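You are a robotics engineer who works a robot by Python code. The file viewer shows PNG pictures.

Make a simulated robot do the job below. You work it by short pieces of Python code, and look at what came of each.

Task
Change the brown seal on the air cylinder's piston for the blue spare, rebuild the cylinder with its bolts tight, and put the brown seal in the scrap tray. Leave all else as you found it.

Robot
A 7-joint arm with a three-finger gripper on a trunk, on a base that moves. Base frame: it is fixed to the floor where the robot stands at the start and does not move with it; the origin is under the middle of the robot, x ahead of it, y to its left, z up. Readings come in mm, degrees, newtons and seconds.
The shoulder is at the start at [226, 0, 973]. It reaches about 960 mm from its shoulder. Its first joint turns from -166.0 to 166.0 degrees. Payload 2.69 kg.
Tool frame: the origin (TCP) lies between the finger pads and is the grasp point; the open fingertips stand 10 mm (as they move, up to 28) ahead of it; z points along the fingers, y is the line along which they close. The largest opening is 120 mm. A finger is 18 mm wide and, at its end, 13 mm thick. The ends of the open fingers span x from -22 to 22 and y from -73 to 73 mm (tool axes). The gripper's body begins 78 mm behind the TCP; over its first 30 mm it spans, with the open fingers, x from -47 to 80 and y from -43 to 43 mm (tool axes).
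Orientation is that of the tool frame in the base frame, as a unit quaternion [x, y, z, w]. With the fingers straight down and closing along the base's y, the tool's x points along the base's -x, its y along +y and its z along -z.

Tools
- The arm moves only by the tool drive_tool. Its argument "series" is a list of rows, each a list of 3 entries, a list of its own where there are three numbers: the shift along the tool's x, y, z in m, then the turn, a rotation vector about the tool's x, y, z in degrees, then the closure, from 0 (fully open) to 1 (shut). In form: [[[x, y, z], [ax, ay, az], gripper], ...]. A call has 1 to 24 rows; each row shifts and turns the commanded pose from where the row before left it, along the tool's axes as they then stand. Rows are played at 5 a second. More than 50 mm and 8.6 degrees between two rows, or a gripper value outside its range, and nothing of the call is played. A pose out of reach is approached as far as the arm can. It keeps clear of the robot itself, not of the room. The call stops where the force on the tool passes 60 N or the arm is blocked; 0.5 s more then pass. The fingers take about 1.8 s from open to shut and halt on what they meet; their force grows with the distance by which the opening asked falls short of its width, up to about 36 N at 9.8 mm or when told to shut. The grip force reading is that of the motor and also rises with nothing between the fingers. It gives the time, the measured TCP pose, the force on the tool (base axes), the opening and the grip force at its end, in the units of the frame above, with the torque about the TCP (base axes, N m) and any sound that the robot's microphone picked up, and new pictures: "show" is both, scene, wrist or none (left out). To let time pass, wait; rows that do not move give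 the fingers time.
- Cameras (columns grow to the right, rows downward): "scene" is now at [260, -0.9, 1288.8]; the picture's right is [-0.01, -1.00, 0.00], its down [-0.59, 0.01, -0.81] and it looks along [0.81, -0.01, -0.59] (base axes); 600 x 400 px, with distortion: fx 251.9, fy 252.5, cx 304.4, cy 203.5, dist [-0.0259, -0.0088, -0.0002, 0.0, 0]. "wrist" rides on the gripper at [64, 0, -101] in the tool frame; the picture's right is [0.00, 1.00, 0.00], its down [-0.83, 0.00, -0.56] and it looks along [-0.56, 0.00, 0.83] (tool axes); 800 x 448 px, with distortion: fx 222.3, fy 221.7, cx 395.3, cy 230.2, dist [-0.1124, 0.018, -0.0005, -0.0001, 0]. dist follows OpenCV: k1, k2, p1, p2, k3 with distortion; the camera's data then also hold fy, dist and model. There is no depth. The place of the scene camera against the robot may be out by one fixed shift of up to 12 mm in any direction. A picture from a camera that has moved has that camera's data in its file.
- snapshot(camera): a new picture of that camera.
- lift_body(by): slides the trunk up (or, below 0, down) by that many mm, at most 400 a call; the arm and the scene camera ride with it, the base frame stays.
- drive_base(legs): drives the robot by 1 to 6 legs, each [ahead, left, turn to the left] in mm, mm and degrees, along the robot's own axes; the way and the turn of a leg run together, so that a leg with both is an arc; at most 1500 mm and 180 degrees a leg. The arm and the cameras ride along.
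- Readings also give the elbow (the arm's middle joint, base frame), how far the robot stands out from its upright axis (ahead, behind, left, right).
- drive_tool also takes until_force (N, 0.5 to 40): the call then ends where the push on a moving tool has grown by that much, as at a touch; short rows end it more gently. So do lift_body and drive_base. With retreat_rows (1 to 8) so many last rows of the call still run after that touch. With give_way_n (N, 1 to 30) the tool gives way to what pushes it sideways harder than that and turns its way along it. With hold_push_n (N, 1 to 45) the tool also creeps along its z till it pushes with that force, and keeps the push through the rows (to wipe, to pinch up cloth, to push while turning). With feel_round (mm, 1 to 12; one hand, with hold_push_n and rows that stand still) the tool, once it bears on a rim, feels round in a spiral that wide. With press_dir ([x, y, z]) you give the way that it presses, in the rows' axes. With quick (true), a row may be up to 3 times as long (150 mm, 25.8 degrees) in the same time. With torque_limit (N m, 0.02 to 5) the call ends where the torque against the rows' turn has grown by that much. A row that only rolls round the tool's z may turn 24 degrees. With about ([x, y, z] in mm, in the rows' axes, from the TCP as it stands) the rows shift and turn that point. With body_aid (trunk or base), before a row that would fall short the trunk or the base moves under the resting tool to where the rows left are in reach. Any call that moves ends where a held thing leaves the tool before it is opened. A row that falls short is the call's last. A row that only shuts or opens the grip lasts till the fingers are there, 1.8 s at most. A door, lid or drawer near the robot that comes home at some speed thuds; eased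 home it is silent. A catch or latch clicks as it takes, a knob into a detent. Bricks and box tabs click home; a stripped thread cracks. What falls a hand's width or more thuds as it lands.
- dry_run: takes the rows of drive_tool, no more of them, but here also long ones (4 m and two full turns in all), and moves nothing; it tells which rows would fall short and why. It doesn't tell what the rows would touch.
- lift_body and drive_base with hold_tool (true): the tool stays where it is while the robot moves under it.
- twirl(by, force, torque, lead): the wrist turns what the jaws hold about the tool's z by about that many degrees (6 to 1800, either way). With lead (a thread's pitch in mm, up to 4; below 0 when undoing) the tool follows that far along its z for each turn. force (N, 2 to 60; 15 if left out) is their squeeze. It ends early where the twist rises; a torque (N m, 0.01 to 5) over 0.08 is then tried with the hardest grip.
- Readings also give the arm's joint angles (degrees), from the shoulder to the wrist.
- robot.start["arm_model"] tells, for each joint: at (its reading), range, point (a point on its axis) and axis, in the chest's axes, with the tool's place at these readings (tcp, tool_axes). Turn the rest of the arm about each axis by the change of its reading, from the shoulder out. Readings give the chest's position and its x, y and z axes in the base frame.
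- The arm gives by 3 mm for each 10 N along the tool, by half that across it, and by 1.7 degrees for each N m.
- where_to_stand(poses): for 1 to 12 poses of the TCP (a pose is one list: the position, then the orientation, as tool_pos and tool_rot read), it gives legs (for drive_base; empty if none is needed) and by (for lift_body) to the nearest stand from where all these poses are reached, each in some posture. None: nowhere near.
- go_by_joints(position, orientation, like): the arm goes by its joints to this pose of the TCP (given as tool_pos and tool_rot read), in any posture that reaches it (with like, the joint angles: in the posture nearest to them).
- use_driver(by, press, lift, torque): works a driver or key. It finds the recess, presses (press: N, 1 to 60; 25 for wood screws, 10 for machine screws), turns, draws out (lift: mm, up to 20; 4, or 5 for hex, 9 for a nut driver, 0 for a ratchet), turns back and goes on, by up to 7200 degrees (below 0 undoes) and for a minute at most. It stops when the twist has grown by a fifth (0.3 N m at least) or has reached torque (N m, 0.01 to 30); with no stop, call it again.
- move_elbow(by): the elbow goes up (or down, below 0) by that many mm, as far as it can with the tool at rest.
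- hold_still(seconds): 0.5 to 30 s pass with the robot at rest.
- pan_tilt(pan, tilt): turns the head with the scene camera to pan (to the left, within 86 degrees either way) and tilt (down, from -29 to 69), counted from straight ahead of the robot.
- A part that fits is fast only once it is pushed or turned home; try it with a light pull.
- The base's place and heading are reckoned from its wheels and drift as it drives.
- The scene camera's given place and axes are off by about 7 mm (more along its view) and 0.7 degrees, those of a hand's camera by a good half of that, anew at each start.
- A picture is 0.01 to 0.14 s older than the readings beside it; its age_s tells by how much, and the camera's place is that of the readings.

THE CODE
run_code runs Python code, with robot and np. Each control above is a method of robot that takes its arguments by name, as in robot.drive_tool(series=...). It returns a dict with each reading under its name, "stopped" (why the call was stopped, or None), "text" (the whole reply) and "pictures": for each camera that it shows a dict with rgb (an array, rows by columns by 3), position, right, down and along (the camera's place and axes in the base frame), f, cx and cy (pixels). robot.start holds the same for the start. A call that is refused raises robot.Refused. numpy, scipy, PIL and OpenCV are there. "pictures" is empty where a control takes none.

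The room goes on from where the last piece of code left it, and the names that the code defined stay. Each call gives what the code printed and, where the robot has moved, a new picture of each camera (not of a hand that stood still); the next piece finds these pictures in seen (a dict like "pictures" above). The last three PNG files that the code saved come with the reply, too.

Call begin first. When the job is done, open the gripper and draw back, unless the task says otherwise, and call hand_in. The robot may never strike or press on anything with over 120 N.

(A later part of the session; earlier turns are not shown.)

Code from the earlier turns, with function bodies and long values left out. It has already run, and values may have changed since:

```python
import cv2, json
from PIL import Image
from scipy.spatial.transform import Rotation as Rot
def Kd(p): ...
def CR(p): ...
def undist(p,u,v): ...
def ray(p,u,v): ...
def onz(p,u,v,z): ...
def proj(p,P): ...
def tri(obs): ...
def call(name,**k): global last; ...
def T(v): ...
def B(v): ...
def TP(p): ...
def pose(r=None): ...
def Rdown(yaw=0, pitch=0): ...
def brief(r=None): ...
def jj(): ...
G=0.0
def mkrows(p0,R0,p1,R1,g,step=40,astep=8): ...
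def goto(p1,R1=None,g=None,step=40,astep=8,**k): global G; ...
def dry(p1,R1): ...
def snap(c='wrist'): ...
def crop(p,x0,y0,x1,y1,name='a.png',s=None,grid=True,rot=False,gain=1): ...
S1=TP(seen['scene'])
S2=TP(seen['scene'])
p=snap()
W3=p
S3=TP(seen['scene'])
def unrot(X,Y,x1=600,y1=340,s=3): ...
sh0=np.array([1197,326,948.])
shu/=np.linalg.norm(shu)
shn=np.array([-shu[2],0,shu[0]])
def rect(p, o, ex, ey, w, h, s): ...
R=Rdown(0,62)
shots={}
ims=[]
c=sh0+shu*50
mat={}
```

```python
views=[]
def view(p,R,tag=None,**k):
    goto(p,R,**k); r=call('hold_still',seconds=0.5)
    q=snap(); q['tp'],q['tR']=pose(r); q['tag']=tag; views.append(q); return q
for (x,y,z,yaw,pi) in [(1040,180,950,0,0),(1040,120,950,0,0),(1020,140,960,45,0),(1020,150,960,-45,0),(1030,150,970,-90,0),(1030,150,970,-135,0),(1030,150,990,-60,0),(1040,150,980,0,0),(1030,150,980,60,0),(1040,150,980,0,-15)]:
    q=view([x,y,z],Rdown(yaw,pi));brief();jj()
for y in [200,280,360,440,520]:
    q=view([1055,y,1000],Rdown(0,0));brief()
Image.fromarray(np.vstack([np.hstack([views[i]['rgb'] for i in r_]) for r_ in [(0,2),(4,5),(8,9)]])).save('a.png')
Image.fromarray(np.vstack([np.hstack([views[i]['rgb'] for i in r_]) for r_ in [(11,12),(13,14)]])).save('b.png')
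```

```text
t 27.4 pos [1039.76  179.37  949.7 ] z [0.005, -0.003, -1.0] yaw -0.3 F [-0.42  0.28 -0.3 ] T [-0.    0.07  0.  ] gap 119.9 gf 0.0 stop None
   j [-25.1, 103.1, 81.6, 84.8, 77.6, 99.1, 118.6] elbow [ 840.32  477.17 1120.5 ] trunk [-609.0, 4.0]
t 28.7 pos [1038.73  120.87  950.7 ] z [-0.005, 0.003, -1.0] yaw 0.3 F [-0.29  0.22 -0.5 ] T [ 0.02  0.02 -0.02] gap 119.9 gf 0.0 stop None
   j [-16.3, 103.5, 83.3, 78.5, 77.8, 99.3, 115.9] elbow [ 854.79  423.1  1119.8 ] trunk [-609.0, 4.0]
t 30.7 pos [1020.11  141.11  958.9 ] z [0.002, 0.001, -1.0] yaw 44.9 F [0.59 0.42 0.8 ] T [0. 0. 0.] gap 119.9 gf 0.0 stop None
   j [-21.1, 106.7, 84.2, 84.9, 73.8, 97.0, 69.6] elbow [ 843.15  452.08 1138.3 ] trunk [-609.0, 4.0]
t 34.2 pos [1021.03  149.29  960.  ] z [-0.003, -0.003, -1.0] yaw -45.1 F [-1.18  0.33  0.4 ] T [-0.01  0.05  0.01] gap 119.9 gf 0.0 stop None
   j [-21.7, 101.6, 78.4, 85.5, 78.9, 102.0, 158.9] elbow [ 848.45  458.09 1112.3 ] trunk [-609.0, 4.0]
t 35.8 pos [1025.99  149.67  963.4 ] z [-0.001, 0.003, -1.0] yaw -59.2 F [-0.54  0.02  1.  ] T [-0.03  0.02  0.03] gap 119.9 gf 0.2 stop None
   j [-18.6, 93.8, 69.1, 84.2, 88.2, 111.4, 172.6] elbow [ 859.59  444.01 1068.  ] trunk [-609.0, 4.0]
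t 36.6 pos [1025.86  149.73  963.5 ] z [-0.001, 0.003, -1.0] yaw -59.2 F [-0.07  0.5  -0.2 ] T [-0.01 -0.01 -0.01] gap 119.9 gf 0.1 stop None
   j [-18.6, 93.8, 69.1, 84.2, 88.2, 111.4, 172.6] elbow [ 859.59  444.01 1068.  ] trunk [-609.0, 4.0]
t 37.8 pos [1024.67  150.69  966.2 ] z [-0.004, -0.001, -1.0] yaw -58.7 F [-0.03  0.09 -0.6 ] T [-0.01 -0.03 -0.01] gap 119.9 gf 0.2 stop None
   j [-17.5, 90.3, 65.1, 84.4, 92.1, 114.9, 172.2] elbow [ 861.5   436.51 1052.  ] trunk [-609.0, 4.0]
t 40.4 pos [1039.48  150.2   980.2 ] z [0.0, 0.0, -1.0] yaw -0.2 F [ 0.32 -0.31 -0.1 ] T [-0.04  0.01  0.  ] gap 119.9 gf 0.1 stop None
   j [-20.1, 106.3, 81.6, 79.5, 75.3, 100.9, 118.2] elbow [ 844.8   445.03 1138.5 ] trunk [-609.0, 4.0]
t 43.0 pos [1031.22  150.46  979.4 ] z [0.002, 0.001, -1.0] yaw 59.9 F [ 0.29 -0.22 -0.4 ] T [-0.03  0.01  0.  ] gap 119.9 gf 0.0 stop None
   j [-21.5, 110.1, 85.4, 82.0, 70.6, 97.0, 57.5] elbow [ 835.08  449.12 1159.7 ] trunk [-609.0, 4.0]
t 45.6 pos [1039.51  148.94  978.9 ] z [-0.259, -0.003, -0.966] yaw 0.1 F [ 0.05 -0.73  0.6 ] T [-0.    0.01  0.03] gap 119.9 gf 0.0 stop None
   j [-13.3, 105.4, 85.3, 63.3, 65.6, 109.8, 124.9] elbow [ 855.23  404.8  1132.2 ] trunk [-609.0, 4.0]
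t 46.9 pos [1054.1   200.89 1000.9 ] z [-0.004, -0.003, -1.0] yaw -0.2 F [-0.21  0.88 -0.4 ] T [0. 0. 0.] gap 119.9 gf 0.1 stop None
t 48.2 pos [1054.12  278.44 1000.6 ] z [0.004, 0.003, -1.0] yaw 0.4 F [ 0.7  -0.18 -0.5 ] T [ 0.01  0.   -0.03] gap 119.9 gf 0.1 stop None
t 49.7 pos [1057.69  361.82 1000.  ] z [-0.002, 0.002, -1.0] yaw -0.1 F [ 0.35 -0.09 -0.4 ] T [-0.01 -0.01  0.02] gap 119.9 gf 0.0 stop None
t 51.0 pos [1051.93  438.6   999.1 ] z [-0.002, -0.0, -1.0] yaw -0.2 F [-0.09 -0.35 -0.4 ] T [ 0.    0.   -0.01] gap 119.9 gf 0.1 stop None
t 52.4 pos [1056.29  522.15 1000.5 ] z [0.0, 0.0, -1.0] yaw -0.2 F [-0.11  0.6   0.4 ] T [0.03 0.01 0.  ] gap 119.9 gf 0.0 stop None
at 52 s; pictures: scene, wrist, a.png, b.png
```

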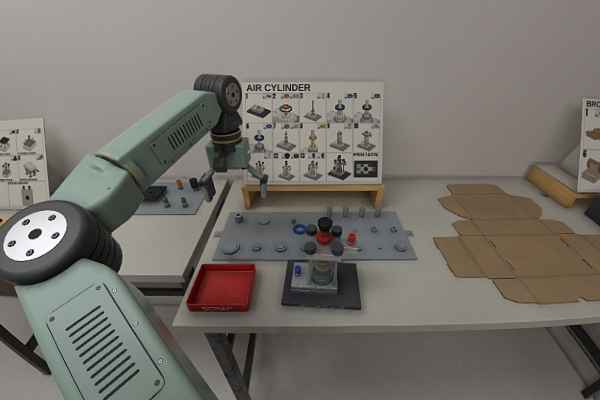

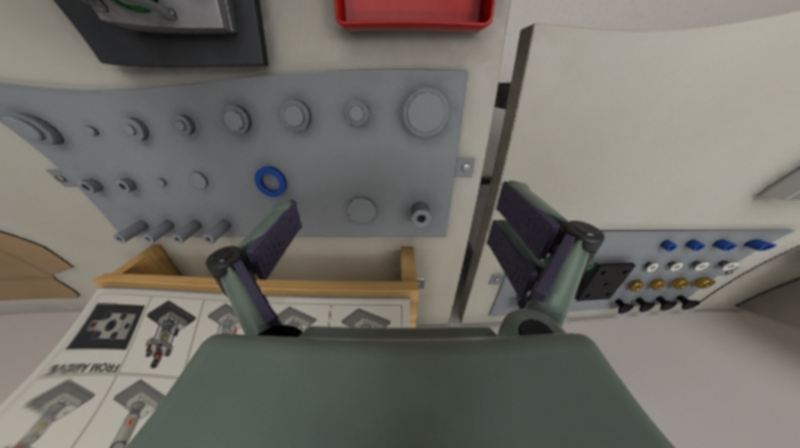

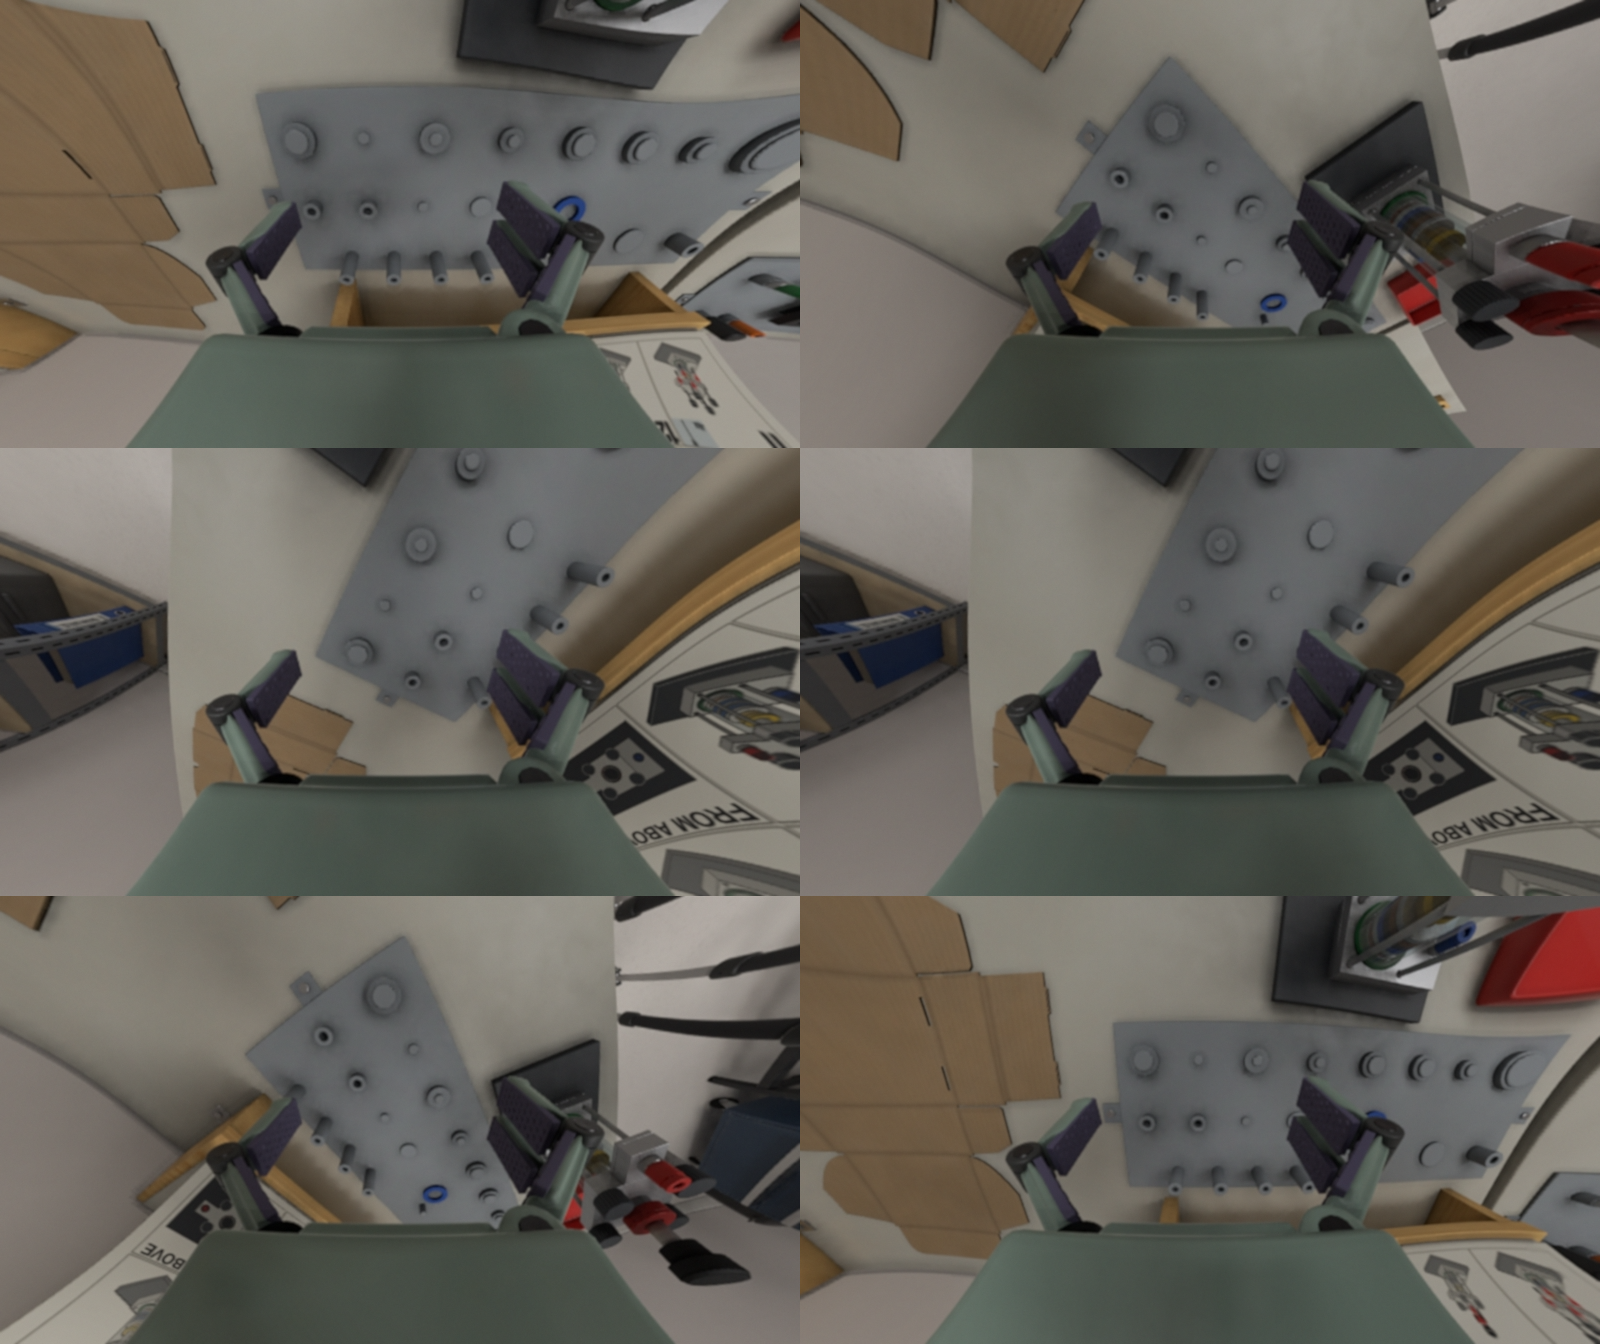

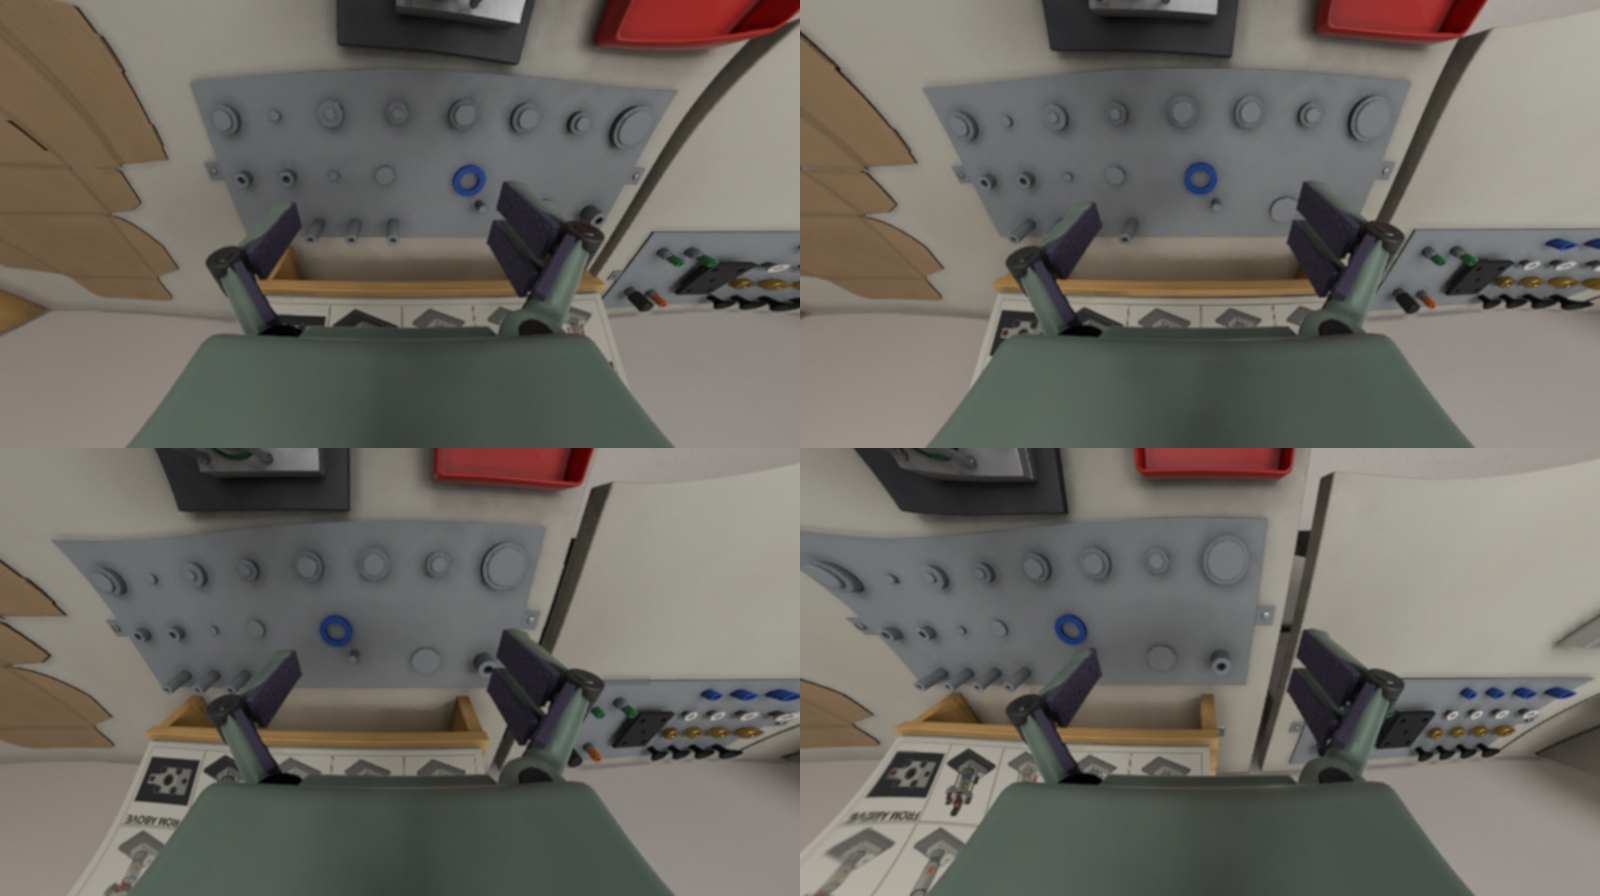

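```python
ref=cv2.cvtColor(snap()['rgb'],cv2.COLOR_RGB2GRAY).astype(np.float32)[20:180,200:520]
win=cv2.createHanningWindow(ref.shape[::-1],cv2.CV_32F)
for i in range(8):
    call('drive_tool',series=[[[0.02,-0.03,-0.01],[0,0,0],0]])
    r=call('drive_tool',series=[[[-0.02,0.03,0.01],[0,0,0],0]])
    q=robot.snapshot(camera='wrist')
    im=cv2.cvtColor(q['pictures']['wrist']['rgb'],cv2.COLOR_RGB2GRAY).astype(np.float32)[20:180,200:520]
    wm=np.eye(2,3,dtype=np.float32);cv2.findTransformECC(ref,im,wm,cv2.MOTION_TRANSLATION)
    print(wm[:,2],pose(r)[0],r['tool_rot'],T(q['pictures']['wrist']['position']),np.round(T(q['pictures']['wrist']['along']),4).tolist(),r['joint angles'],T(r['chest position']))
print(q.keys());print(q['text'])
```

```text
[ 1.56 -0.66] [1056.75  519.66 1002.7 ] [0.171, 0.985, -0.002, 0.0] [ 990.44  520.26 1102.8 ] [0.5572, -0.0019, -0.8303] [-57.1, 105.9, 78.2, 77.7, 76.3, 104.3, 156.2] [ 410.36  357.91 1034.  ]
[ 0.47 -0.96] [1056.37  521.33 1002.1 ] [0.171, 0.985, -0.003, 0.001] [ 991.02  523.12 1102.9 ] [0.5584, -0.0015, -0.8296] [-57.2, 105.8, 78.2, 77.5, 76.5, 104.4, 156.4] [ 410.36  357.91 1034.  ]
[ 0.79 -0.63] [1055.58  521.47  999.6 ] [0.172, 0.985, -0.002, 0.001] [ 991.06  522.71 1100.8 ] [0.5586, -0.0027, -0.8294] [-57.3, 105.6, 78.1, 77.7, 76.6, 104.4, 156.3] [ 410.36  357.91 1034.  ]
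[1.47 0.19] [1055.34  520.33 1000.2 ] [0.171, 0.985, -0.003, 0.001] [ 989.89  520.91 1100.6 ] [0.5576, -0.0031, -0.8301] [-57.3, 105.5, 77.9, 78.0, 76.7, 104.4, 156.1] [ 410.36  357.91 1034.  ]
[0.36 0.3 ] [1055.86  521.57 1000.5 ] [0.17, 0.985, -0.003, 0.001] [ 991.23  524.04 1100.3 ] [0.5574, -0.0026, -0.8303] [-57.4, 105.4, 77.9, 77.9, 76.8, 104.5, 156.3] [ 410.46  357.95 1033.9 ]
[ 0.94 -0.1 ] [1055.98  520.34  999.9 ] [0.171, 0.985, -0.003, 0.001] [ 991.42  521.98 1099.8 ] [0.5587, -0.0036, -0.8293] [-57.2, 105.4, 77.8, 77.8, 76.9, 104.6, 156.2] [ 410.36  357.91 1034.  ]
[1.43 0.57] [1055.52  519.54  999.5 ] [0.172, 0.985, -0.002, 0.0] [ 990.59  520.74 1100.5 ] [0.5561, -0.0031, -0.8311] [-57.3, 105.3, 77.7, 78.1, 76.9, 104.6, 156.0] [ 410.43  358.04 1033.9 ]
[-0.2  -0.65] [1056.76  520.51 1001.  ] [0.171, 0.985, -0.003, 0.001] [ 991.65  523.44 1100.7 ] [0.5581, -0.0021, -0.8298] [-57.3, 106.2, 78.4, 77.4, 76.1, 104.2, 156.6] [ 409.97  358.73 1030.5 ]
dict_keys(['stopped', 'text', 'taken', 'pictures'])
taken
at 62 s; pictures: scene, wrist
```

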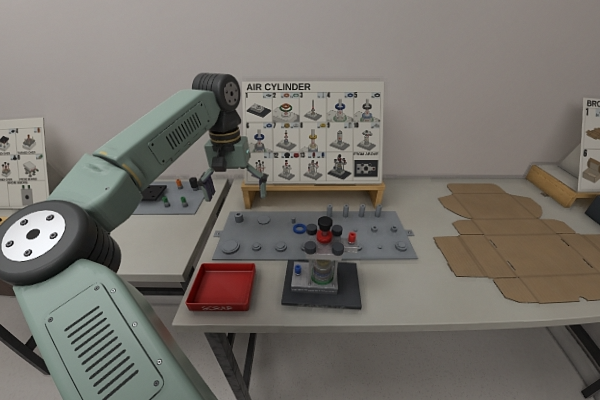

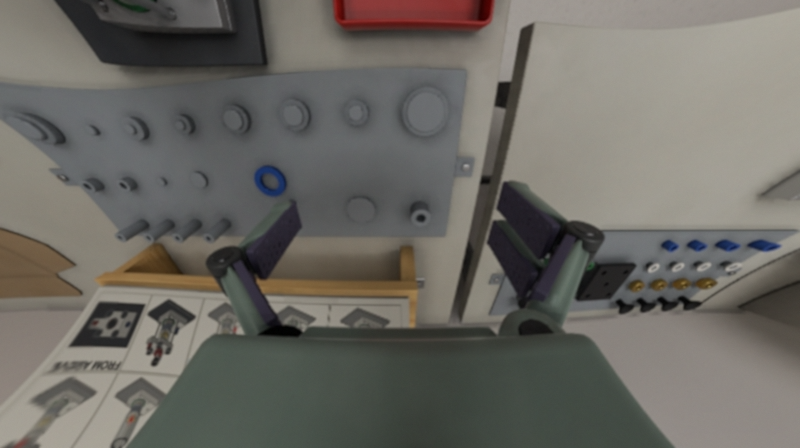

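```python
v0=views[0];v2=views[2];v8=views[8];v9=views[9];v4=views[4]
F0={'s1':[(v0,312,210.5),(v2,320,178.5),(v8,324,140),(v9,347,227.5)],
    's2':[(v0,368,210.5),(v2,364.5,214.5),(v8,357.5,187),(v9,398,227.5)],
    'b1':[(v0,347,279),(v9,376,293)],
    'b2':[(v0,394,279),(v9,421,293),(v2,340,277.5)],
    'b3':[(v0,441,279),(v9,466,293),(v2,373.5,298)],
    'b4':[(v0,487,279),(v2,402,315),(v4,606,129)],
    'r':[(views[14],421,218),(v9,692,265)]}
FP={}
for k,o in F0.items():
    FP[k],e=tri(o);print(k,FP[k],e)
def darkspot(p,uv,rad=4):
    g=cv2.GaussianBlur(cv2.cvtColor(p['rgb'],cv2.COLOR_RGB2GRAY).astype(np.float32),(0,0),0.7)
    u,v=int(round(uv[0])),int(round(uv[1]))
    if not(12<u<788 and 12<v<325): return None
    w=g[v-rad:v+rad+1,u-rad:u+rad+1];iy,ix=np.unravel_index(w.argmin(),w.shape);u+=ix-rad;v+=iy-rad
    from scipy import ndimage as ni
    w=g[v-7:v+8,u-7:u+8];lo=w[7,7];hi=np.percentile(w,75)
    if hi-lo<18: return None
    m=w<lo+(hi-lo)*0.5;l,n=ni.label(m);m=l==l[7,7]
    if m[0].any() or m[-1].any() or m[:,0].any() or m[:,-1].any(): return None
    ww=(lo+(hi-lo)*0.5-w)*m;cy,cx=ni.center_of_mass(ww)
    return np.array([u-7+cx,v-7+cy])
obs=[]
for i,p in enumerate(views):
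    for k,X in FP.items():
        uv=proj(p,X)[0];d=darkspot(p,uv)
        if d is not None and np.linalg.norm(d-uv)<5: obs.append((i,k,d))
print(len(obs))
for i,p in enumerate(views[:4]): print(p['tR'].T@(p['position']-p['tp']),np.round(p['tR'].T@CR(p),4).tolist())
```

```text
s1 [1078.93   97.36  860.87] [0.52, 0.7, 1.14, 0.71]
s2 [1078.46  153.47  861.57] [0.6, 0.36, 1.09, 0.5]
b1 [1144.9   129.92  889.55] [0.28, 0.28]
b2 [1145.49  179.02  888.12] [0.43, 0.34, 0.3]
b3 [1146.2   228.93  887.38] [0.48, 0.23, 0.7]
b4 [1146.63  278.22  887.55] [0.85, 1.53, 0.99]
r [1126.45  551.71  873.05] [0.62, 0.62]
81
[  65.26    0.97 -102.01] [[0.0066, -0.8316, -0.5553], [1.0, 0.0056, 0.0034], [0.0003, -0.5554, 0.8317]]
[  64.33    0.94 -101.1 ] [[0.0014, -0.8311, -0.556], [1.0, 0.0025, -0.0011], [0.0023, -0.556, 0.8311]]
[  63.17   -0.83 -100.92] [[0.0037, -0.831, -0.5562], [1.0, 0.0038, 0.0009], [0.0014, -0.5562, 0.831]]
[  64.86   -0.49 -100.23] [[0.0051, -0.8303, -0.5572], [1.0, 0.0046, 0.0021], [0.0008, -0.5573, 0.8303]]
at 62 s; pictures: none, as the robot has not moved
```

```python
from scipy.optimize import least_squares
C0=np.array([64,0,-101.]); 
Rm=Rot.from_matrix([p['tR'].T@CR(p) for p in views]).mean().as_matrix()
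print(np.mean([p['tR'].T@(p['position']-p['tp']) for p in views],0),np.std([p['tR'].T@(p['position']-p['tp']) for p in views],0),np.round(Rm,4).tolist())
C0=np.mean([p['tR'].T@(p['position']-p['tp']) for p in views],0)
WI={k:views[0][k] for k in ['f','fy','cx','cy','dist']}
def mkcam(tp,tR,c,Rc,rgb=None):
    M=tR@Rc;q=dict(WI);q.update(position=tp+tR@c,right=M[:,0],down=M[:,1],along=M[:,2],rgb=rgb,tp=tp,tR=tR);return q
def avgpose(p):
    R2=CR(p)@Rm.T;R2=Rot.from_matrix(R2).as_matrix();t2=p['position']-R2@C0
    return (p['tp']+t2)/2,Rot.from_matrix([R2,p['tR']]).mean().as_matrix()
keys=list(FP);nv=len(views)
def unpack(x):
    c=C0+x[:3];Rc=Rm@Rot.from_rotvec(np.radians(x[3:6])).as_matrix()
    P=dict(zip(keys,x[6:6+3*len(keys)].reshape(-1,3)));D=x[6+3*len(keys):].reshape(-1,6)
    return c,Rc,P,D
AP=[avgpose(p) for p in views]
def res(x):
    c,Rc,P,D=unpack(x);out=[]
    cams=[mkcam(AP[i][0]+D[i,:3],Rot.from_rotvec(np.radians(D[i,3:])).as_matrix()@AP[i][1],c,Rc) for i in range(nv)]
    for i,k,d in obs: out+=list((proj(cams[i],P[k])[0]-d)/0.25)
    out+=list((D[:,:3]/0.4).ravel())+list((D[:,3:]/0.1).ravel())+list(x[:3]/3)+list(x[3:6]/0.4)
    return np.array(out)
x0=np.r_[np.zeros(6),np.array([FP[k] for k in keys]).ravel(),np.zeros(6*nv)]
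s=least_squares(res,x0,loss='soft_l1');c,Rc,P,D=unpack(s.x)
cov=np.linalg.inv(s.jac.T@s.jac)
print('c',c,s.x[:6],'sd',np.sqrt(np.diag(cov))[:9]);print(P);print(D);print('px rms',np.std(s.fun[:2*len(obs)])*.25)
```

```text
[  64.61    0.12 -100.82] [1.2  0.89 0.68] [[0.0048, -0.8314, -0.5556], [1.0, 0.0041, 0.0025], [0.0002, -0.5556, 0.8314]]
c [  65.94    0.82 -105.57] [ 1.33  0.69 -4.75  0.01 -0.39  0.29] sd [0.51 0.45 2.25 0.11 0.1  0.08 0.4  0.35 2.28]
{'s1': array([1078.26,   95.18,  865.26]), 's2': array([1078.5 ,  152.05,  865.  ]), 'b1': array([1145.67,  127.1 ,  892.82]), 'b2': array([1145.65,  176.89,  892.95]), 'b3': array([1145.62,  226.66,  892.94]), 'b4': array([1145.84,  276.45,  892.77]), 'r': array([1126.6 ,  551.6 ,  875.99])}
[[ 0.21 -0.1   0.2   0.02 -0.03 -0.05]
 [ 1.14  0.5   0.03 -0.09 -0.03 -0.05]
 [-0.02 -0.6   0.21 -0.   -0.02 -0.03]
 [ 0.83  0.23  0.31  0.01 -0.09  0.05]
 [-0.58 -0.16 -0.38 -0.02  0.06  0.01]
 [-0.54 -0.16 -0.4  -0.02  0.06 -0.  ]
 [-0.01  0.14  0.09  0.01 -0.02  0.04]
 [-0.02 -0.38 -0.19 -0.02  0.02 -0.05]
 [-0.18 -0.08 -0.21 -0.03  0.04  0.04]
 [ 0.21  0.26  0.11  0.04 -0.03 -0.04]
 [-0.17  0.23 -0.45  0.07  0.05  0.05]
 [-0.15  0.    0.3   0.04  0.01 -0.01]
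 [-0.02  0.06  0.24 -0.06  0.   -0.03]
 [ 0.22  0.03  0.06 -0.02 -0.04  0.05]
 [-0.12 -0.07 -0.13  0.01  0.02 -0.01]]
px rms 0.09668870521362763
at 62 s; pictures: none, as the robot has not moved
```

```python
CC=c.copy();RC=Rc.copy()
CMD=[np.array([1056.0,520.8,1000.5]),pose()[1]]
def rows_to(p1,R1,g,step=40,astep=8):
    return mkrows(CMD[0],CMD[1],np.array(p1,float),R1,g,step,astep)
def sync():
    CMD[0],CMD[1]=pose()
def go(p1=None,R1=None,g=None,step=40,astep=8,check=True,**k):
    global G
    if g is not None: G=g
    if p1 is None:p1=CMD[0]
    if R1 is None:R1=CMD[1]
    p1=np.array(p1,float)
    rows=rows_to(p1,R1,G,step,astep)
    while rows:
        r=call('drive_tool',series=rows[:24],**k); rows=rows[24:]
        if r['stopped']:
            print('STOP',r['stopped']);sync();return r
    CMD[0],CMD[1]=p1,R1
    pm,Rm_=pose()
    e=pm-p1;ea=np.degrees(Rot.from_matrix(Rm_@R1.T).as_rotvec())
    if check and (np.linalg.norm(e)>3.5 or np.linalg.norm(ea)>1.2):
        print('OFF',e,ea,r['text'][:200]);sync()
    return r
def look(tag=None):
    r=call('hold_still',seconds=0.5)
    q=snap(); q['tp'],q['tR']=pose(r)
    tp,tR=avgpose(q);c_=mkcam(tp,tR,CC,RC,q['rgb']);c_['cmd']=(CMD[0].copy(),CMD[1].copy());c_['gap']=r['finger_gap'];c_['tag']=tag
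    return c_
def err(c_):
    return c_['tp']-c_['cmd'][0],np.degrees(Rot.from_matrix(c_['tR']@c_['cmd'][1].T).as_rotvec())
V={}
go([1040,500,1110],Rdown(0));
for n,(p_,yaw,pi) in {'top':([925,318,1100],0,0),'top2':([900,280,1100],0,0),'top90':([905,330,1100],90,0),'top90b':([905,260,1100],90,0)}.items():
    go(p_,Rdown(yaw,pi));V[n]=look();print(n,err(V[n]));jj()
Image.fromarray(np.vstack([np.hstack([cv2.resize(V[n]['rgb'][0:340,230:600],None,fx=2,fy=2,interpolation=cv2.INTER_CUBIC) for n in r_]) for r_ in [('top','top2'),('top90','top90b')]])).save('a.png')
```

```text
top (array([ 0.89, -0.03, -0.72]), array([0.36, 0.14, 0.37]))
   j [-53.4, 118.6, 65.7, 100.0, 56.3, 106.2, 121.9] elbow [ 721.22  586.7  1215.1 ] trunk [-609.0, 4.0]
top2 (array([ 1.11, -1.18, -1.43]), array([0.35, 0.19, 0.39]))
   j [-49.8, 118.2, 63.5, 103.4, 55.2, 106.2, 114.2] elbow [ 734.13  573.03 1217.9 ] trunk [-609.0, 4.0]
top90 (array([ 2.12, -0.49, -0.94]), array([0.25, 0.22, 0.41]))
   j [-57.6, 118.9, 63.8, 103.6, 54.4, 105.4, 31.8] elbow [ 700.49  599.73 1221.5 ] trunk [-609.0, 4.0]
top90b (array([ 2.09,  0.12, -1.49]), array([0.25, 0.18, 0.36]))
   j [-46.6, 119.1, 65.3, 101.7, 55.2, 105.2, 23.3] elbow [ 743.68  564.63 1219.6 ] trunk [-609.0, 4.0]
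at 72 s; pictures: scene, wrist, a.png
```

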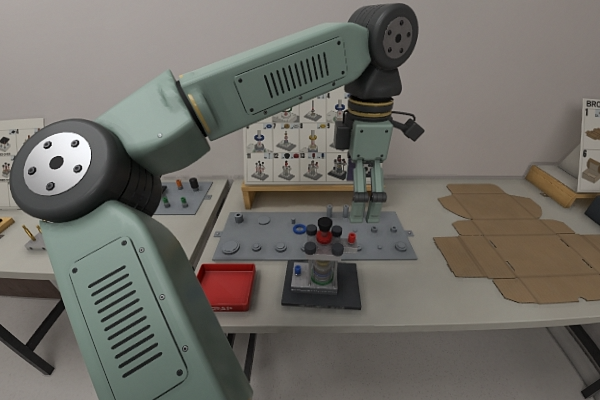

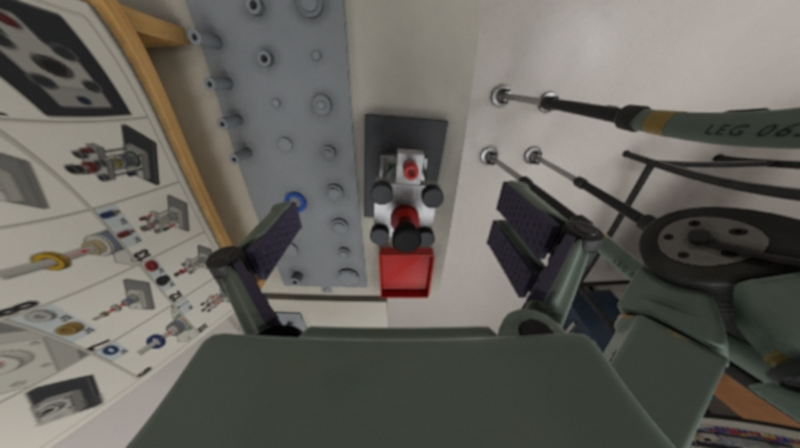

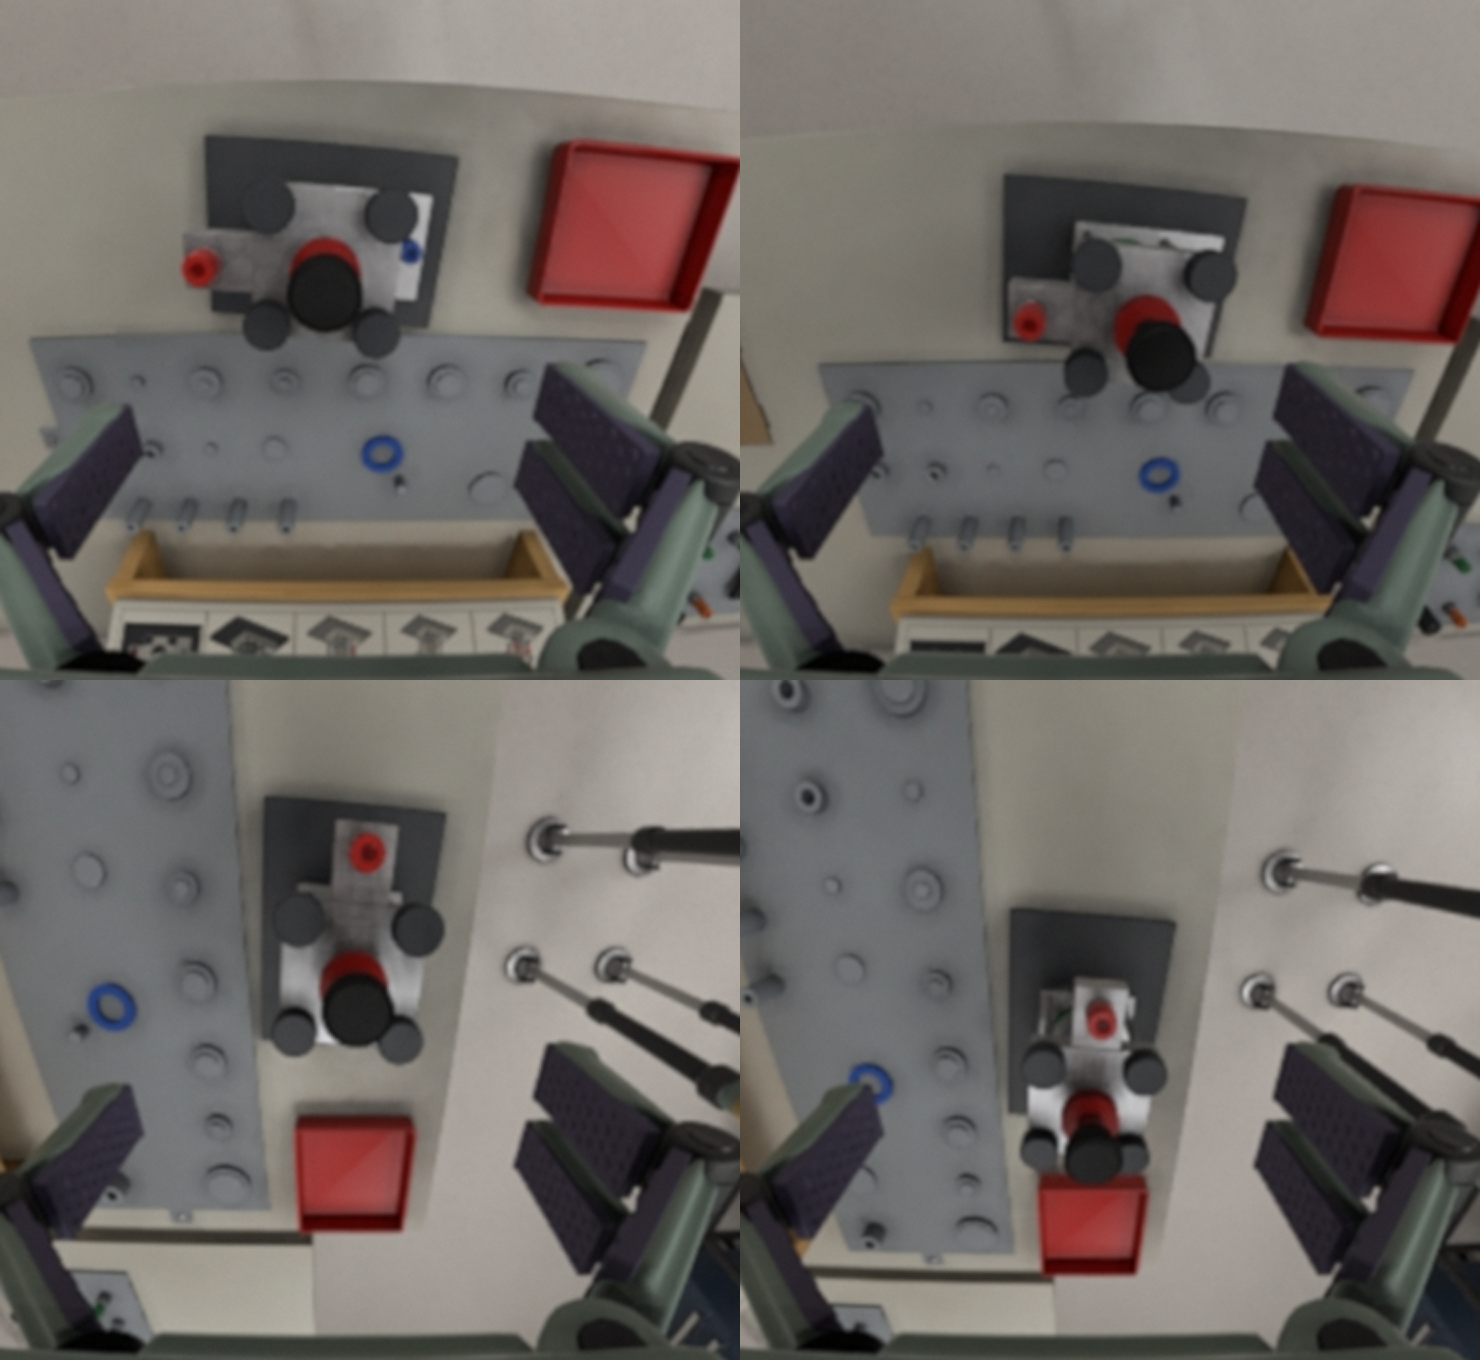

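```python
KF=[1.0]
def kupd(r=None,minP=0.12):
    pm,Rm_=pose(r)
    k=KF[0]/(KF[0]+1);KF[0]=max(minP,KF[0]*(1-k))
    CMD[0]=CMD[0]+k*(pm-CMD[0])
    CMD[1]=Rot.from_rotvec(k*Rot.from_matrix(Rm_@CMD[1].T).as_rotvec()).as_matrix()@CMD[1]
def sync():
    CMD[0],CMD[1]=pose();KF[0]=1.0
def go(p1=None,R1=None,g=None,step=40,astep=8,free=True,**k):
    global G,TGT
    if g is not None: G=g
    if p1 is None:p1=TGT[0]
    if R1 is None:R1=TGT[1]
    p1=np.array(p1,float);TGT=[p1,R1]
    rows=rows_to(p1,R1,G,step,astep)
    while rows:
        r=call('drive_tool',series=rows[:24],**k); rows=rows[24:]
        if r['stopped']:
            print('STOP',r['stopped']);sync();TGT=[CMD[0].copy(),R1];return r
    CMD[0],CMD[1]=p1,R1
    pm,Rm_=pose()
    e=pm-p1;ea=np.degrees(Rot.from_matrix(Rm_@R1.T).as_rotvec())
    if np.linalg.norm(e)>3.5 or np.linalg.norm(ea)>1.2:
        print('OFF',e,ea,r['text'][:200])
        if free: sync()
    elif free: kupd()
    return r
CMD[0]=CMD[0]+np.array([2.1,-0.2,-1.2]);CMD[1]=Rot.from_rotvec(np.radians([.3,.18,.38])).as_matrix()@CMD[1];KF[0]=0.3
TGT=[CMD[0].copy(),CMD[1].copy()]
def m2(X,Y): 
    n=[['top','top2'],['top90','top90b']][int(Y//680)][int(X//740)]
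    return (V[n],230+(X%740)/2-.25,(Y%680)/2-.25)
for k,o in {'knob':[(325,294),(1161,358),(358,1011),(1093,1159)],'FR':[(268,205),(1097,266),(420,931),(1146,1073)],'FL':[(392,216),(1211,275),(400,1042)],'BR':[(266,326),(1085,375),(297,921),(1043,1068)],'BL':[(377,334),(293,1033),(1039,1152)],'redfit':[(199,269),(1029,324),(368,854),(1102,1024)],
  'plFR':[(206,136),(1005,175),(445,813),(1175,922)],'plBR':[(265,797),(1011,908),(1005,341)],'plFL':[(458,156),(1247,198)],'tabF':[(184,232),(1008,278),(398,825),(1127,981)],'tabB':[(335,821),(1076,978)],'seal':[(382,454),(1159,475),(112,1007)]}.items():
    print(k,tri([m2(*a) for a in o]))
dry([845,318,935],Rdown(0,30))
```

```text
knob (array([ 896.96,  315.31, 1038.52]), [1.06, 0.82, 0.3, 0.43])
FR (array([869.02, 291.36, 997.81]), [1.01, 0.86, 0.91, 0.78])
FL (array([873.12, 343.65, 996.03]), [1.01, 1.22, 0.74])
BR (array([921.15, 287.6 , 998.7 ]), [0.49, 1.3, 0.75, 0.34])
BL (array([925.09, 339.87, 998.03]), [0.48, 0.67, 0.37])
redfit (array([ 893.  ,  261.75, 1007.4 ]), [0.85, 1.17, 0.61, 0.27])
plFR (array([832.15, 235.49, 858.11]), [0.6, 0.75, 0.19, 0.27])
plBR (array([949.83, 227.33, 857.91]), [0.45, 0.34, 0.29])
plFL (array([843.47, 406.34, 848.69]), [0.19, 0.19])
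tabF (array([879.21, 249.51, 979.38]), [2.06, 1.29, 1.38, 0.49])
tabB (array([904.87, 249.09, 973.89]), [0.5, 0.5])
seal (array([1085.08,  367.15,  853.84]), [0.53, 1.3, 0.93])
would fall short: row 5 (row 5: joint 4 at its end (1 is at the shoulder); short by 19.0 mm and 9.0 degrees; the last pose is in reach with the trunk moved by -100.0 mm; with body_aid the robot looks for a place from which the rows are in reach)
at 72 s; pictures: scene, wrist
```

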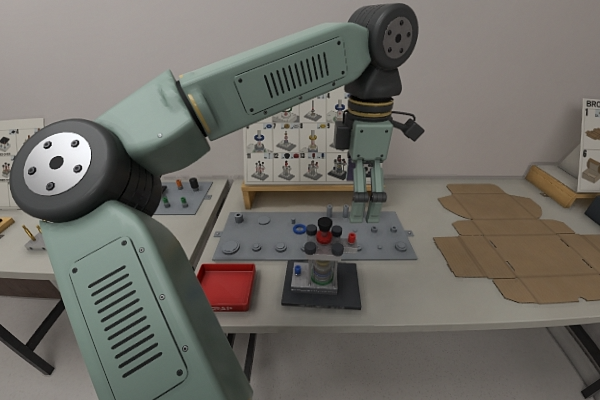

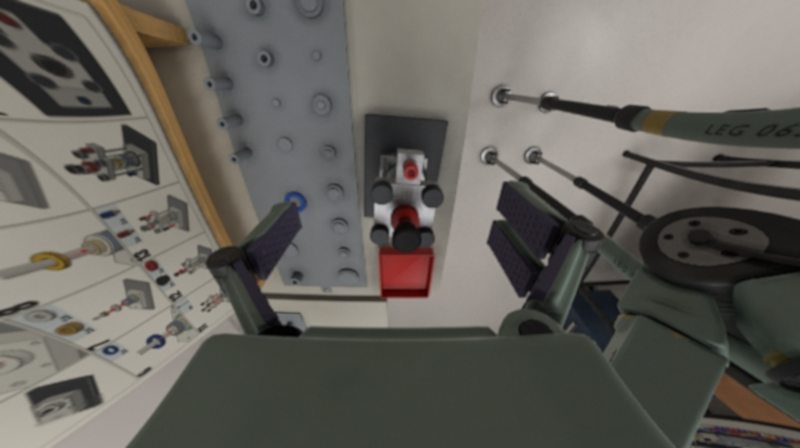

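```python
AX=np.array([897.0,315.5]);YAW=-4.2
def polar(d,yaw,z): 
    a=np.radians(yaw);return np.array([AX[0]-d*np.cos(a),AX[1]-d*np.sin(a),z])
go(polar(90,30,1100),Rdown(30,0));jj()
dry(polar(60,30,1010),Rdown(30,35))
go(polar(90,30,1060),Rdown(30,35));jj()
go(polar(65,30,1000),Rdown(30,35));jj();V['s1']=look()
dry(polar(65,30,930),Rdown(30,35))
```

```text
j [-49.3, 111.0, 51.2, 116.1, 51.8, 111.5, 68.5] elbow [ 742.67  591.75 1182.5 ] trunk [-609.0, 4.0]
every row is in reach
   j [-49.8, 122.7, 53.7, 136.9, 72.0, 107.3, 57.2] elbow [ 719.49  564.34 1244.7 ] trunk [-609.0, 4.0]
   j [-50.4, 119.4, 63.8, 141.8, 81.1, 101.9, 55.7] elbow [ 731.69  574.81 1223.4 ] trunk [-609.0, 4.0]
every row is in reach
at 76 s; pictures: scene, wrist
```

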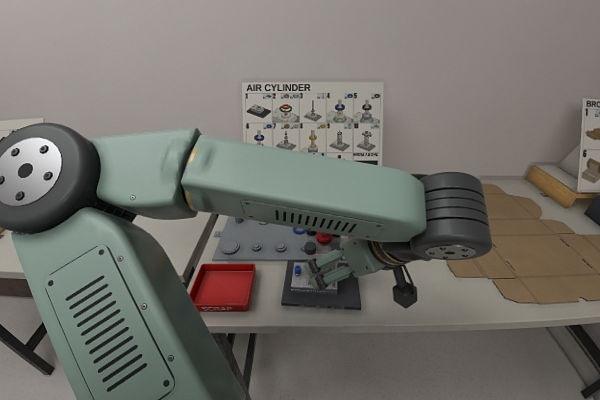

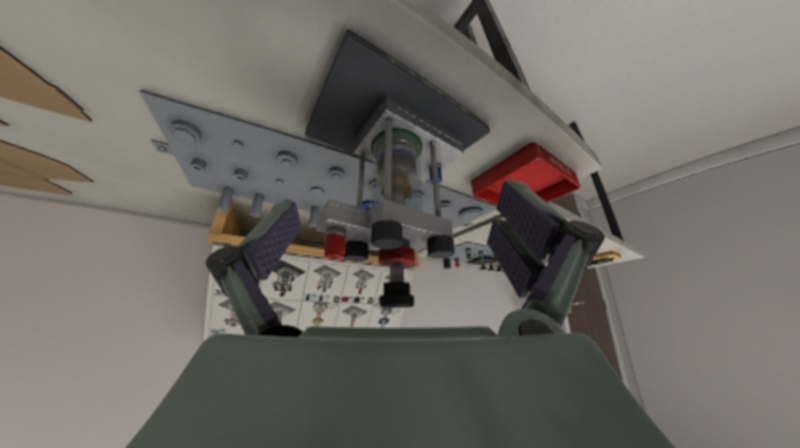

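```python
def elev(c_,ctr,w,h,s=6,gain=1.5,zt=10):
    ctr=np.array(ctr,float);d=ctr-c_['position'];d[2]=0;d/=np.linalg.norm(d);ex=np.array([d[1],-d[0],0])
    im=np.clip(rect(c_,ctr,ex,[0,0,-1],w,h,s)*gain,0,255).astype(np.uint8)
    for z in range(int(np.ceil((ctr[2]-h/2)/zt)*zt),int(ctr[2]+h/2),zt):
        Y=int((ctr[2]+h/2-z)*s);cv2.line(im,(0,Y),(10,Y),(255,255,0),1);cv2.putText(im,str(z),(12,Y+4),0,0.4,(255,255,0),1)
    for x in range(-int(w/2//10*10),int(w/2),10):
        X=int((x+w/2)*s);cv2.line(im,(X,0),(X,8),(255,255,0),1);cv2.putText(im,str(x),(X-8,20),0,0.4,(255,255,0),1)
    return im
def plan(c_,ctr,w,h,s=6,gain=1.5,t=10):
    ctr=np.array(ctr,float)
    im=np.clip(rect(c_,ctr,[0,-1,0],[-1,0,0],w,h,s)*gain,0,255).astype(np.uint8)
    for x in range(int(np.ceil((ctr[0]-h/2)/t)*t),int(ctr[0]+h/2),t):
        Y=int((ctr[0]+h/2-x)*s);cv2.line(im,(0,Y),(10,Y),(255,255,0),1);cv2.putText(im,str(x),(12,Y+4),0,0.4,(255,255,0),1)
    for y in range(int(np.ceil((ctr[1]-w/2)/t)*t),int(ctr[1]+w/2),t):
        X=int((ctr[1]+w/2-y)*s);cv2.line(im,(X,0),(X,8),(255,255,0),1);cv2.putText(im,str(y),(X-12,20),0,0.4,(255,255,0),1)
    return im
def save(ims,name='a.png'):
    if isinstance(ims,list):
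        h=max(i.shape[0] for i in ims);ims=np.hstack([np.pad(i,((0,h-i.shape[0]),(0,2),(0,0))) for i in ims])
    Image.fromarray(ims).save(name)
go(polar(65,20,960),Rdown(20,35));jj()
go(polar(62,12,925),Rdown(12,30));jj();V['s2']=look()
save([elev(V['s1'],[*AX,950],130,200,5.5),elev(V['s2'],[*AX,950],130,200,5.5)])
```

```text
OFF [ 0.89 -5.11 13.6 ] [0.02 0.33 2.91] time_s: 77.0
tool_pos: [885.0, -7.7, 973.6]
tool_rot: [-0.028, 0.954, 0.01, 0.298]
ft_force: [-0.3, 0.2, 0.2]
ft_torque: [-0.02, 0.0, -0.03]
finger_gap: 119.9
grip_force: 0.0
joint angles: [-53.3, 115
   j [-53.3, 115.5, 65.2, 146.7, 86.0, 98.9, 60.6] elbow [ 725.78  593.62 1203.9 ] trunk [-609.0, 4.0]
OFF [  2.65 -15.26  45.2 ] [ 1.55 -4.56 10.53] time_s: 77.3
tool_pos: [886.8, -9.2, 970.2]
tool_rot: [-0.025, 0.954, 0.009, 0.299]
ft_force: [0.0, -0.5, -1.5]
ft_torque: [-0.04, 0.03, -0.02]
finger_gap: 119.9
grip_force: 0.0
joint angles: [-53.4, 
   j [-53.4, 115.3, 65.5, 146.9, 86.6, 98.6, 61.1] elbow [ 726.39  594.58 1198.2 ] trunk [-609.0, 4.0]
at 78 s; pictures: scene, wrist, a.png
```

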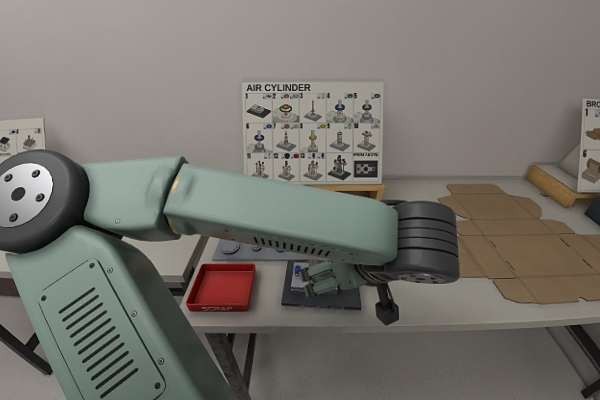

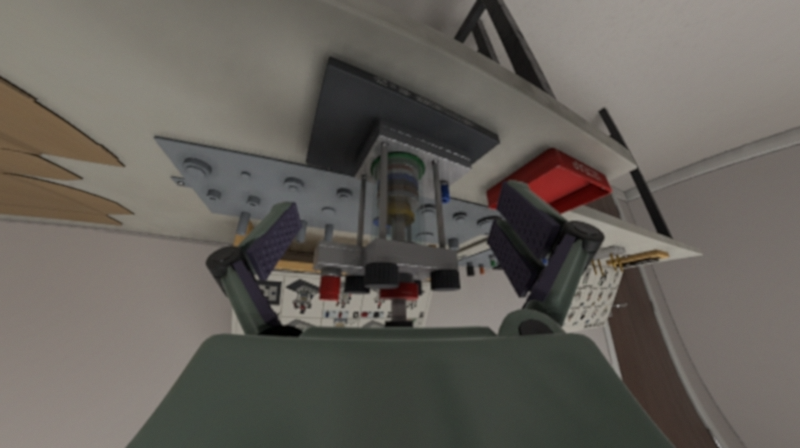

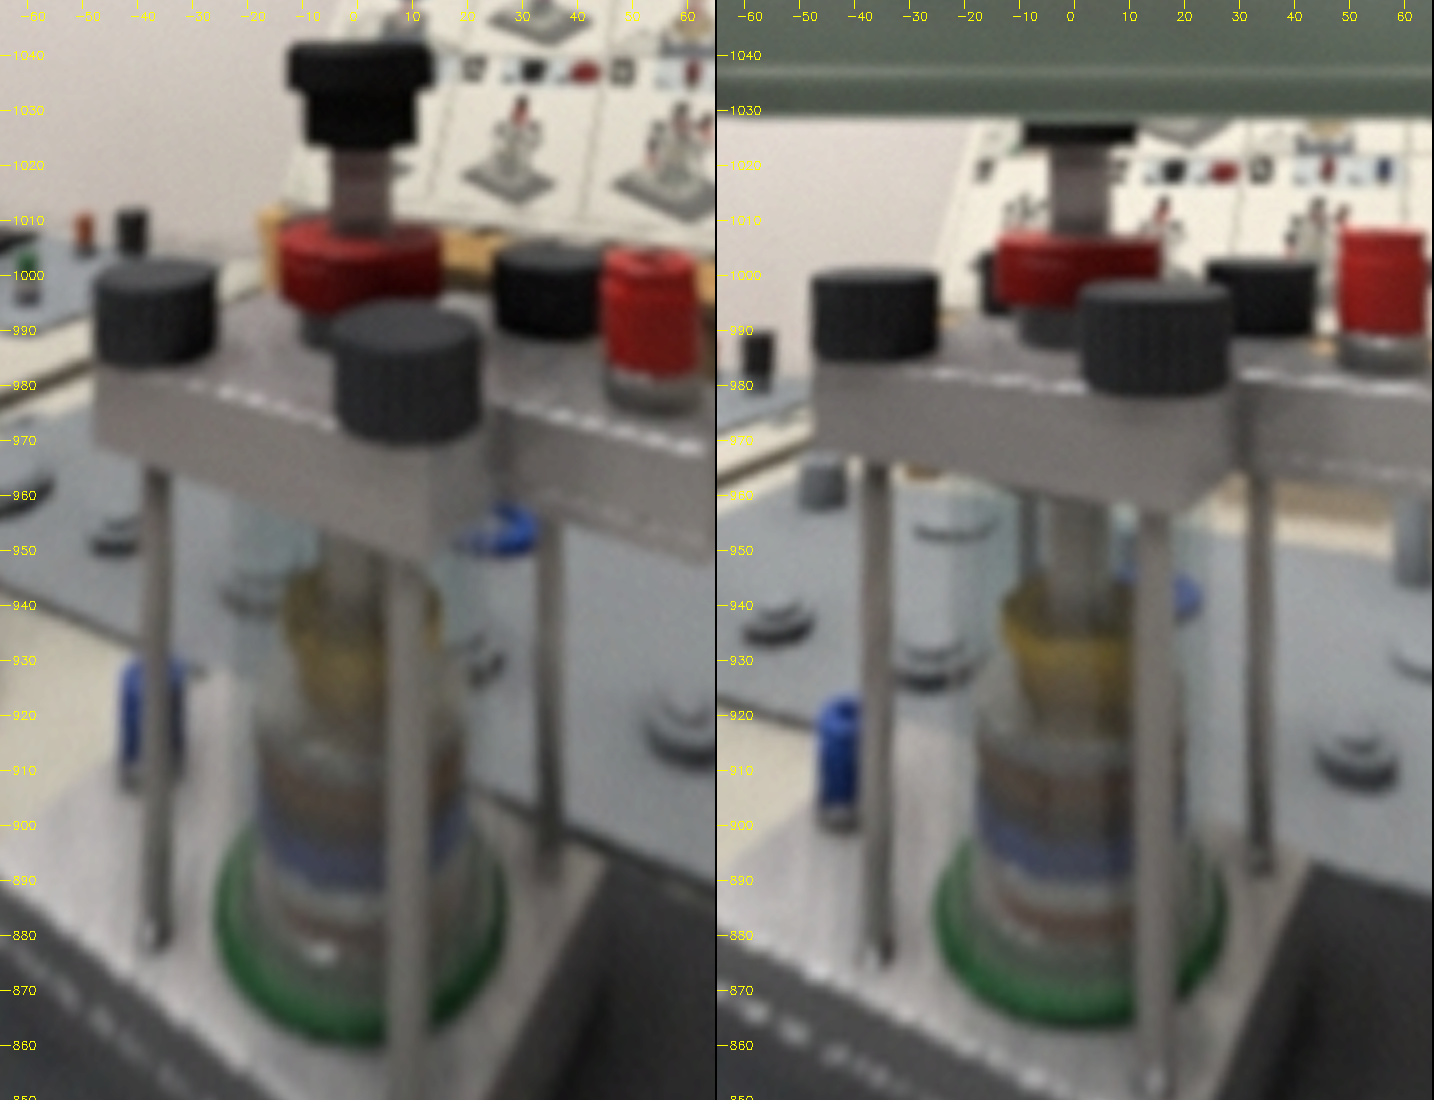

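```python
go(polar(75,30,1090),Rdown(30,20));go([880,140,1090],Rdown(0,0));go([900,140,930],Rdown(0,0));jj()
def grip(g,n=1):
    global G
    G=g
    return call('drive_tool',series=[[[0,0,0],[0,0,0],g]]*n)
GT=[];FV={}
for g in [0,0.2,0.4,0.5,0.6,0.7,0.8,0.9,1.0]:
    r=grip(g,3);GT.append((g,r['finger_gap']));FV[g]=look();print(g,r['finger_gap'],r['grip_force'],FV[g]['gap'],r['time_s'])
save([cv2.resize(FV[g]['rgb'][130:340,290:510],None,fx=2.4,fy=2.4,interpolation=cv2.INTER_CUBIC) for g in [0.6,0.8,1.0]])
```

```text
j [-28.0, 101.6, 77.8, 110.8, 74.8, 96.8, 94.8] elbow [ 838.18  494.88 1115.2 ] trunk [-609.0, 4.0]
0 119.9 0.1 119.9 83.0
0.2 96.2 0.0 96.2 84.7
0.4 71.8 0.1 71.8 86.4
0.5 60.2 0.1 60.2 87.9
0.6 48.1 0.1 48.1 89.5
0.7 35.9 0.0 35.9 90.9
0.8 24.0 0.2 24.0 92.4
0.9 12.0 0.1 12.0 93.9
1.0 0.2 29.4 0.2 95.4
at 96 s; pictures: scene, wrist, a.png
```

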